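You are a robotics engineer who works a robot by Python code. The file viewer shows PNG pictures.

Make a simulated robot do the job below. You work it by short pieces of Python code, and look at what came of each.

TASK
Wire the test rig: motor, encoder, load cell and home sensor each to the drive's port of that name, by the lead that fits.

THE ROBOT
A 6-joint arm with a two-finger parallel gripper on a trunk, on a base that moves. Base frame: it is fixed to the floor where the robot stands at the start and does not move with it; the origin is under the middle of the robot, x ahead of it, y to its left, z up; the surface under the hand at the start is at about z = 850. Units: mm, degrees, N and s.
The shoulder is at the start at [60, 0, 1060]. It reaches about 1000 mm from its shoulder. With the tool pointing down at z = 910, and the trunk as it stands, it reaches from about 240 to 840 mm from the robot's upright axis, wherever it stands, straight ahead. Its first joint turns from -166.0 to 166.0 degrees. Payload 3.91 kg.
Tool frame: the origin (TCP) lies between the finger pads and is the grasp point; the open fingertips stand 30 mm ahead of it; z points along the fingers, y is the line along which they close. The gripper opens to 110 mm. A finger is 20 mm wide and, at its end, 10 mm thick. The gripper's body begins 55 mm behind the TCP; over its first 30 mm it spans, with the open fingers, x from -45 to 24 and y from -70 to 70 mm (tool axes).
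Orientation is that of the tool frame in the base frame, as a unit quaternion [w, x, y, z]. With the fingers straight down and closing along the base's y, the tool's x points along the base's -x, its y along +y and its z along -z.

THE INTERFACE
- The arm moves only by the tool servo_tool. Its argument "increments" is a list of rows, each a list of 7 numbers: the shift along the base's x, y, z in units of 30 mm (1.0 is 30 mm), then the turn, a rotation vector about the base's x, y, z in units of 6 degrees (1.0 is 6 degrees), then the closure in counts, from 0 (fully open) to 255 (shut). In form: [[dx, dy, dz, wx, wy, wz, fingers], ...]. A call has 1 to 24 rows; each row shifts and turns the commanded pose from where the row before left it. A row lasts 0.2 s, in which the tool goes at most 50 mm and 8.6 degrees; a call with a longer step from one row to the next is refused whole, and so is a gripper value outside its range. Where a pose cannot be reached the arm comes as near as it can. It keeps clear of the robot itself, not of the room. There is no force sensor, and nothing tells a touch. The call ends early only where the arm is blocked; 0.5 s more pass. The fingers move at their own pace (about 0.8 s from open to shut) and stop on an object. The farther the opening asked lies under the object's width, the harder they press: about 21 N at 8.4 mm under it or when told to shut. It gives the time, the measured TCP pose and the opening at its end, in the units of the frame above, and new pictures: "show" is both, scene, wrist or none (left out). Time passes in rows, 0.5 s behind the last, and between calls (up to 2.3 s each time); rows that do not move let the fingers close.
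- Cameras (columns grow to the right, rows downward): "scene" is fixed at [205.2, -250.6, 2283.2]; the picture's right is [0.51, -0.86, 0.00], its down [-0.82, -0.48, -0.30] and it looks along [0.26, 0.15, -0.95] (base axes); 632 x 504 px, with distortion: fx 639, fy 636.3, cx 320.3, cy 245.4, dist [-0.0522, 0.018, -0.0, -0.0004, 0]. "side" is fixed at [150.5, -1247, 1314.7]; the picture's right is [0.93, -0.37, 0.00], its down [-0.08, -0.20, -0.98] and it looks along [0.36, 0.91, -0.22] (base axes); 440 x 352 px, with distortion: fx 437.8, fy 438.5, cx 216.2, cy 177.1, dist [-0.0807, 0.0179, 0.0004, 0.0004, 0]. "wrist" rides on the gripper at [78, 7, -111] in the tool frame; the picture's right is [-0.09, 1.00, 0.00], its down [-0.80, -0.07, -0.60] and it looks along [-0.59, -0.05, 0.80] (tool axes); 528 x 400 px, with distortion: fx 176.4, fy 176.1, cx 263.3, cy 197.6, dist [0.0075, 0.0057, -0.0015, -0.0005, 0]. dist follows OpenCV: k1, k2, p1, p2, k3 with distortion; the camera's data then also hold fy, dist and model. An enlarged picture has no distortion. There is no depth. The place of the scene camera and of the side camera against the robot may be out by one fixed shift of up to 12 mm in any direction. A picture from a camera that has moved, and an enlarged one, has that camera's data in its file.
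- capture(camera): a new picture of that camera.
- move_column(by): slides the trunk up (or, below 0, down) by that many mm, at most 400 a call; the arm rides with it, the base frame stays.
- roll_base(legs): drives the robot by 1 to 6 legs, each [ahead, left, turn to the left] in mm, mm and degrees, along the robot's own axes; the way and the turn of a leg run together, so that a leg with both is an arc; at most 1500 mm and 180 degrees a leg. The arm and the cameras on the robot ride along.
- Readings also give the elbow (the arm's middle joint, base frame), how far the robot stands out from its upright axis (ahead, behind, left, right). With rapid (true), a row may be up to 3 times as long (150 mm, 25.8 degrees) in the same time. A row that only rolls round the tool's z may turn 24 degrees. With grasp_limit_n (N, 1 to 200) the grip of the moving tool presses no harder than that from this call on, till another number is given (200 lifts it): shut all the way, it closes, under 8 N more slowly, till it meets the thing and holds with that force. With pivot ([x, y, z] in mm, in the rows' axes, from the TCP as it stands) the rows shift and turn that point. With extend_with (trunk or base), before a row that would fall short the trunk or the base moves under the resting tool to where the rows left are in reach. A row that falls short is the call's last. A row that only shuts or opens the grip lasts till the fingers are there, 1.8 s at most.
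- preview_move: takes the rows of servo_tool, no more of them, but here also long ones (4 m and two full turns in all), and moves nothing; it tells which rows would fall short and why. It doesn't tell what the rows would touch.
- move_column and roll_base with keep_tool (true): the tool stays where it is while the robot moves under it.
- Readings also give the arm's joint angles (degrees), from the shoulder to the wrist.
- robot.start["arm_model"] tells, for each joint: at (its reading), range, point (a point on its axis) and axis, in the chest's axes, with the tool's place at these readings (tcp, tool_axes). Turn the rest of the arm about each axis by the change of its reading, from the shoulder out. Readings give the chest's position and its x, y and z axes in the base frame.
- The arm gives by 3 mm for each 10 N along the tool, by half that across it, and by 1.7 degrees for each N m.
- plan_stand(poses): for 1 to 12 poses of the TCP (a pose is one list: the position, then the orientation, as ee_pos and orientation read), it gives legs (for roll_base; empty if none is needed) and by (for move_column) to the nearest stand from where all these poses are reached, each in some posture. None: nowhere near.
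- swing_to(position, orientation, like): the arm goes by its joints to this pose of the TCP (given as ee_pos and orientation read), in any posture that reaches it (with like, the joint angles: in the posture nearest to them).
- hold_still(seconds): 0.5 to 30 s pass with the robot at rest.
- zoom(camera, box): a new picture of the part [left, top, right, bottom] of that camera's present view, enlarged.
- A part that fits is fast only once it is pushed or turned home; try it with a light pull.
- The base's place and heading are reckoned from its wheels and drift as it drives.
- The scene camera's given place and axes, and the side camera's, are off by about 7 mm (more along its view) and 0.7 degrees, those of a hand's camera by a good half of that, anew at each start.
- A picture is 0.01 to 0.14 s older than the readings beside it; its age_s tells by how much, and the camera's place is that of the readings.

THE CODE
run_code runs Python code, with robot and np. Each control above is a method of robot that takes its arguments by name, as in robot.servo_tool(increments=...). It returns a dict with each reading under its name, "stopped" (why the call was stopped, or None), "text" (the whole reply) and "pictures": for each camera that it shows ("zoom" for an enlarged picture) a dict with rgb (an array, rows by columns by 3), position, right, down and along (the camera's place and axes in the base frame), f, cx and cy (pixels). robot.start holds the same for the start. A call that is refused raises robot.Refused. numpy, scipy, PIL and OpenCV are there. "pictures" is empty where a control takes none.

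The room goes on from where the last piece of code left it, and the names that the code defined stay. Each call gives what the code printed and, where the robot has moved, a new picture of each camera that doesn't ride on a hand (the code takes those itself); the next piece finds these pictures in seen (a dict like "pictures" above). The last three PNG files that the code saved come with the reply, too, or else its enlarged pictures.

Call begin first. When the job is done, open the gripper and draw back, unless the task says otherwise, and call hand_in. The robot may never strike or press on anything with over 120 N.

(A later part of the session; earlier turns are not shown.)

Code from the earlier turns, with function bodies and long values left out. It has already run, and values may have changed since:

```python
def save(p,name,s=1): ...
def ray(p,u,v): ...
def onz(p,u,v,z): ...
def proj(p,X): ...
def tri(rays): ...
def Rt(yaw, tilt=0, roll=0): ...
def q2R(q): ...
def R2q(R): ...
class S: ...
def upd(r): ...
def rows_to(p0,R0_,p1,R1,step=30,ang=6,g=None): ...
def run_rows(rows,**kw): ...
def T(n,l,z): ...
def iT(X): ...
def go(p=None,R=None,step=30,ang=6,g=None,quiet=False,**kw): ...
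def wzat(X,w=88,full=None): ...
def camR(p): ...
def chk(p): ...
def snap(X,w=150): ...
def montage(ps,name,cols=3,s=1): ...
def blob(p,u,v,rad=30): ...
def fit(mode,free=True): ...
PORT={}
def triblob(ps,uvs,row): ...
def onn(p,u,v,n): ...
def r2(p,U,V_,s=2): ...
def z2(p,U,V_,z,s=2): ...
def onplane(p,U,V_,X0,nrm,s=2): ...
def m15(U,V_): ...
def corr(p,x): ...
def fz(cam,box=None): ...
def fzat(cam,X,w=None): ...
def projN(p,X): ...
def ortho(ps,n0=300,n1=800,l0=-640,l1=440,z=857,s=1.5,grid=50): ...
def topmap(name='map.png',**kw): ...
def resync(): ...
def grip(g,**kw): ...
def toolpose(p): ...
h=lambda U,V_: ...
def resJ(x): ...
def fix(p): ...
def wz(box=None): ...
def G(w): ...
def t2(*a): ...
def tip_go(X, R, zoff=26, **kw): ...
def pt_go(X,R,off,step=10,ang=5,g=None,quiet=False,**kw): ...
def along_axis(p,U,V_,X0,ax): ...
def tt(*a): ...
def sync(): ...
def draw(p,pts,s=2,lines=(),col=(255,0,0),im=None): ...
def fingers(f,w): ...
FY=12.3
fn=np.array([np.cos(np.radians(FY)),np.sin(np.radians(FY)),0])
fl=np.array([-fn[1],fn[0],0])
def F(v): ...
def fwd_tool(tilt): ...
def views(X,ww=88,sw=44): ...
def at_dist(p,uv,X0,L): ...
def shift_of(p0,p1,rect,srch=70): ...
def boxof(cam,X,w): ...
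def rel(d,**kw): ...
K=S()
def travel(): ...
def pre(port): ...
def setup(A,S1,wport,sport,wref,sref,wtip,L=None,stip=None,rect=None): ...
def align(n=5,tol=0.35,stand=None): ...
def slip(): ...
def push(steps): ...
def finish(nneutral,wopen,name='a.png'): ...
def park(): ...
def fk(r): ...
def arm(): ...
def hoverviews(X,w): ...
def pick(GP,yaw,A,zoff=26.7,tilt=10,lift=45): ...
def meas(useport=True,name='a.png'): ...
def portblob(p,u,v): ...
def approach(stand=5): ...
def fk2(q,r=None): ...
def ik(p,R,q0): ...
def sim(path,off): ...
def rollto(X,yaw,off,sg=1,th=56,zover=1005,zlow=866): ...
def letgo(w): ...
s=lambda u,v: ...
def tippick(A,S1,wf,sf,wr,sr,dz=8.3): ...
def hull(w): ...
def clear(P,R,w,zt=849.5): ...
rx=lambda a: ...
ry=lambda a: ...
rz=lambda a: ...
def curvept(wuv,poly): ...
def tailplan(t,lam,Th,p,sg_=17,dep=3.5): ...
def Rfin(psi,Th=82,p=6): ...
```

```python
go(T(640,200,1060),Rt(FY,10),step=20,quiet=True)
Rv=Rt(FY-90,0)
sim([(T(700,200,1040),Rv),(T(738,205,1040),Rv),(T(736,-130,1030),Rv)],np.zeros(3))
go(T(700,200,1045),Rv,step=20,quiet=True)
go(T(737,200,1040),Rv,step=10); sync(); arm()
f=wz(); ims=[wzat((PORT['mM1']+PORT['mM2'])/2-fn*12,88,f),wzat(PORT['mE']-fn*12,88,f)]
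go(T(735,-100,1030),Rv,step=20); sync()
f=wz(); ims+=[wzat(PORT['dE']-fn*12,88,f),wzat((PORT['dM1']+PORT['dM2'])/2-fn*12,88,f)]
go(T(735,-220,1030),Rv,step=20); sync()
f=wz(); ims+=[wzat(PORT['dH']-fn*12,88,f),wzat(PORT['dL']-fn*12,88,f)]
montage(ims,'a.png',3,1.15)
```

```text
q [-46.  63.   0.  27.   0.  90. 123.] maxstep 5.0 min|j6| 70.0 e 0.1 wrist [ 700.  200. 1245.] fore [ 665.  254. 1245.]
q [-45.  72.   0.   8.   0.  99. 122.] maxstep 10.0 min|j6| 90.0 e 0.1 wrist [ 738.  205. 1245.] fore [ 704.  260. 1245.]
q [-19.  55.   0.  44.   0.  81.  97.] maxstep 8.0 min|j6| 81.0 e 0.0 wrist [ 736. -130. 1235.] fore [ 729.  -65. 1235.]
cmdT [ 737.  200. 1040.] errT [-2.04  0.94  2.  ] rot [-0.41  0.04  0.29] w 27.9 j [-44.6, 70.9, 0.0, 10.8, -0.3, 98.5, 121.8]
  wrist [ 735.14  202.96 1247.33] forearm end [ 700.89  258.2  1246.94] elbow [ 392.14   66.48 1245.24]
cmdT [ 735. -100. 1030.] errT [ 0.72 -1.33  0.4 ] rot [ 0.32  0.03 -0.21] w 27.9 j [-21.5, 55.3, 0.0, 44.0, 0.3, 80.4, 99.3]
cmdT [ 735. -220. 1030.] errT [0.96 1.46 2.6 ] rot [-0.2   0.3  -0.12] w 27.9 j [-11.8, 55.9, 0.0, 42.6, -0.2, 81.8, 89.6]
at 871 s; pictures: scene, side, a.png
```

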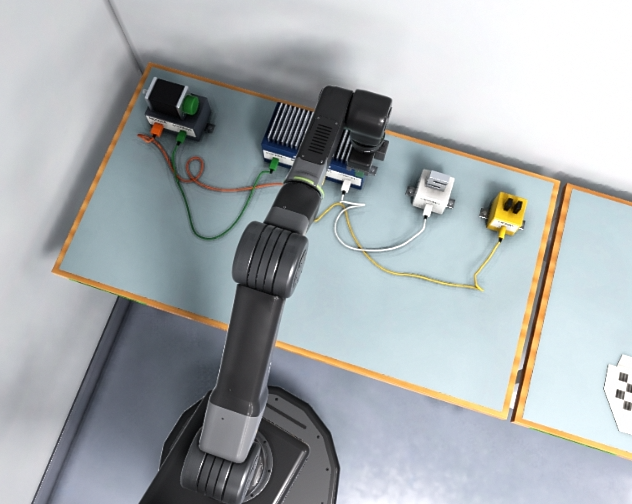

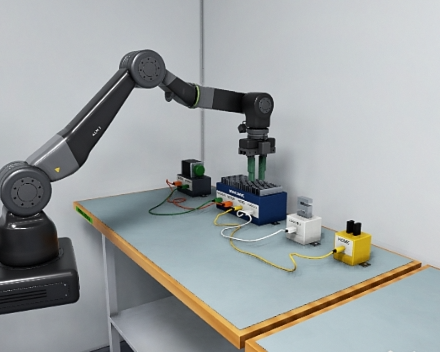

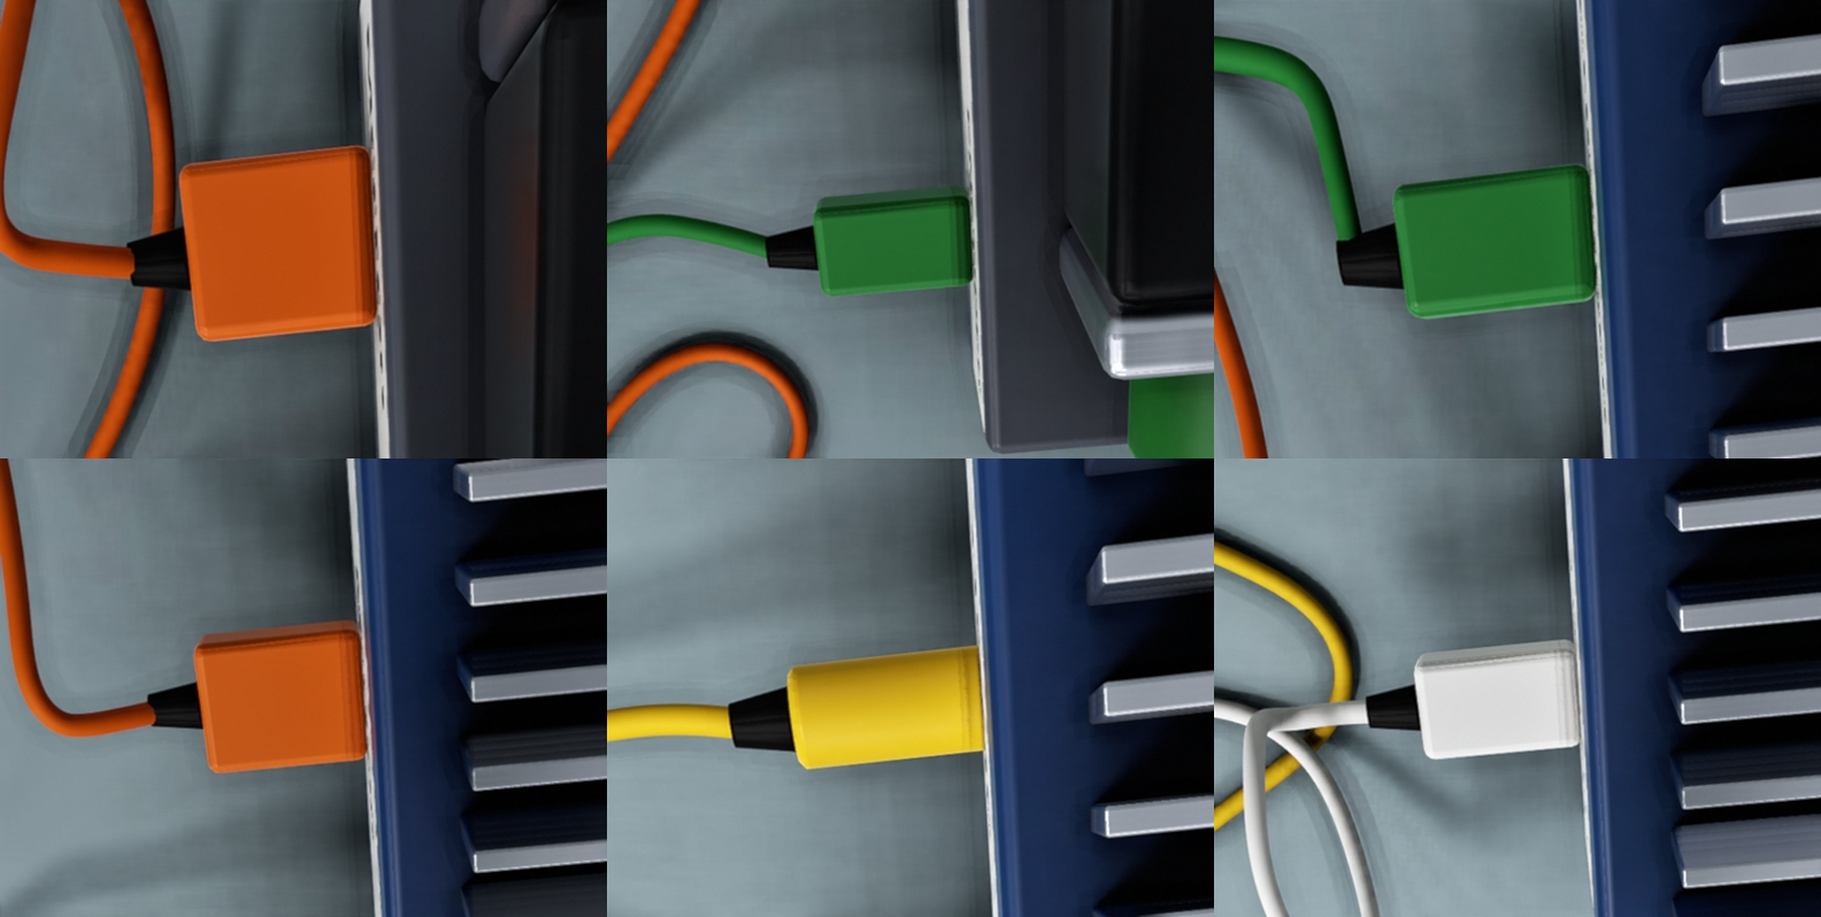

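```python
go(T(733,-440,1030),Rv,step=20); sync()
f=wz(); ims=[wzat(PORT['lc']-fn*12,88,f)]
go(T(722,-610,1030),Rv,step=20); sync()
f=wz(); ims+=[wzat(PORT['home']-fn*12,88,f)]
go(T(560,-520,1100),Rt(FY-40,0),step=30,g=0,quiet=True)
go(T(400,-420,1120),Rt(FY-30,0),step=30)
upd(robot.hold_still(seconds=2))
ims+=[fzat('side',PORT['lc']-fn*15,60),fzat('side',PORT['home']-fn*15,70),fzat('side',PORT['dM2']-fn*25-fl*30,95),fzat('side',PORT['mE']-fn*15+fl*30,60)]
montage(ims,'a.png',3,1.15)
montage([fz('scene',[110,40,560,330])],'b.png',1,2)
```

```text
cmdT [ 733. -440. 1030.] errT [-0.39  1.92  2.  ] rot [ 0.09 -0.07 -0.21] w 27.9 j [5.9, 65.1, 0.0, 24.4, 0.0, 90.4, 71.8]
cmdT [ 722. -610. 1030.] errT [ 3.61 74.89  3.1 ] rot [ 0.09 -0.07 -0.21] w 27.9 j [12.9, 75.8, 0.0, 2.1, 0.1, 101.9, 64.8]
cmdT [ 400. -420. 1120.] errT [ 0.46 -0.02 -2.4 ] rot [ 0.29 -0.39  0.21] w 109.7 j [18.1, 20.7, 0.0, 86.7, 0.4, 72.3, -0.8]
at 882 s; pictures: scene, side, a.png, b.png
```

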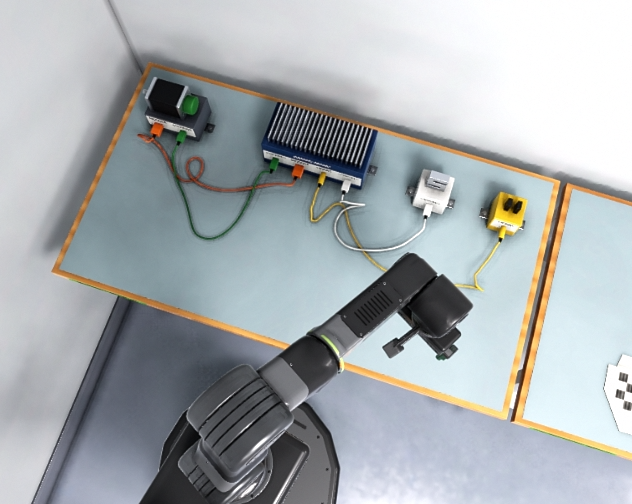

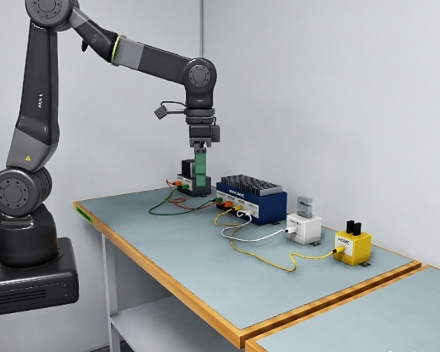

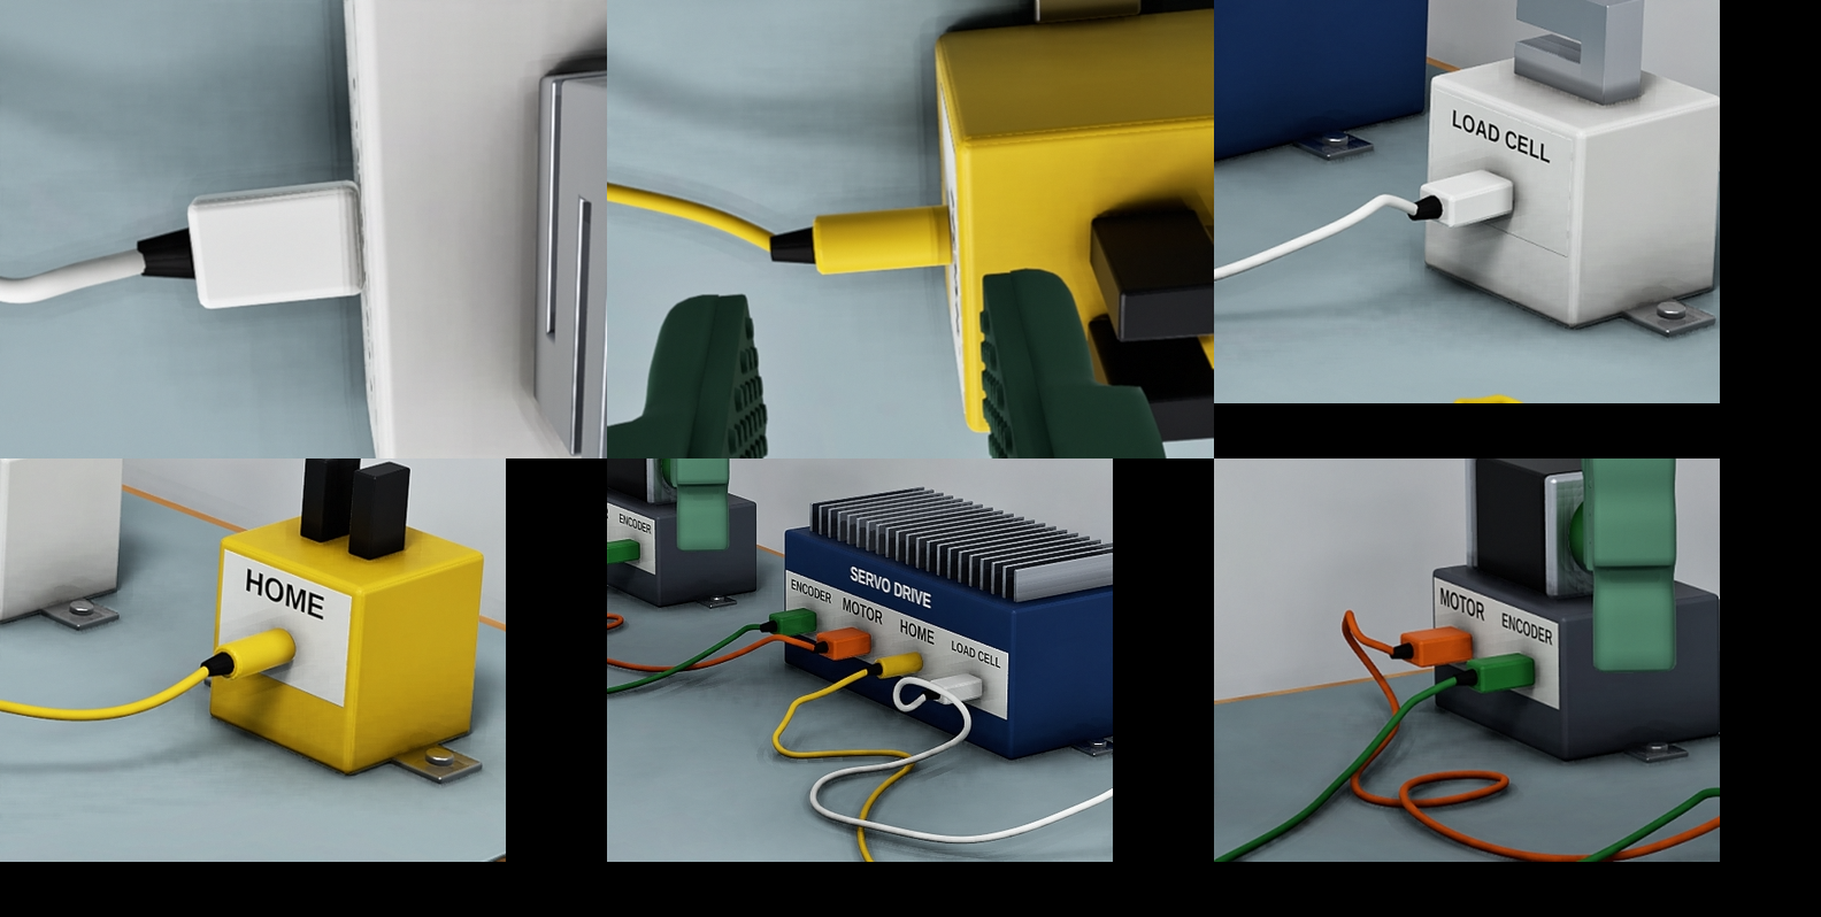

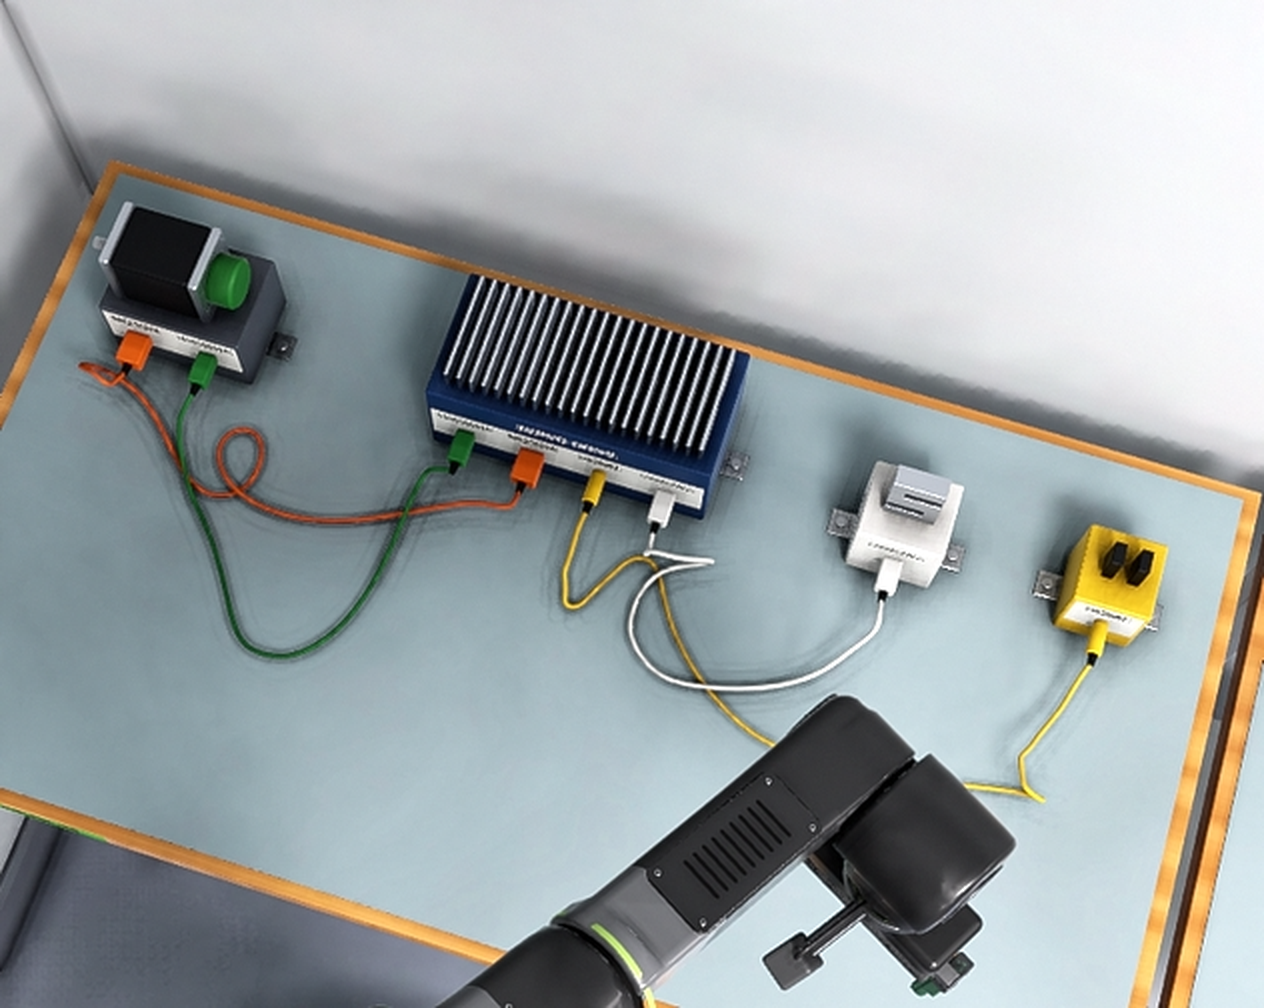

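Request:
hand_in()

```text
Handed in.
```

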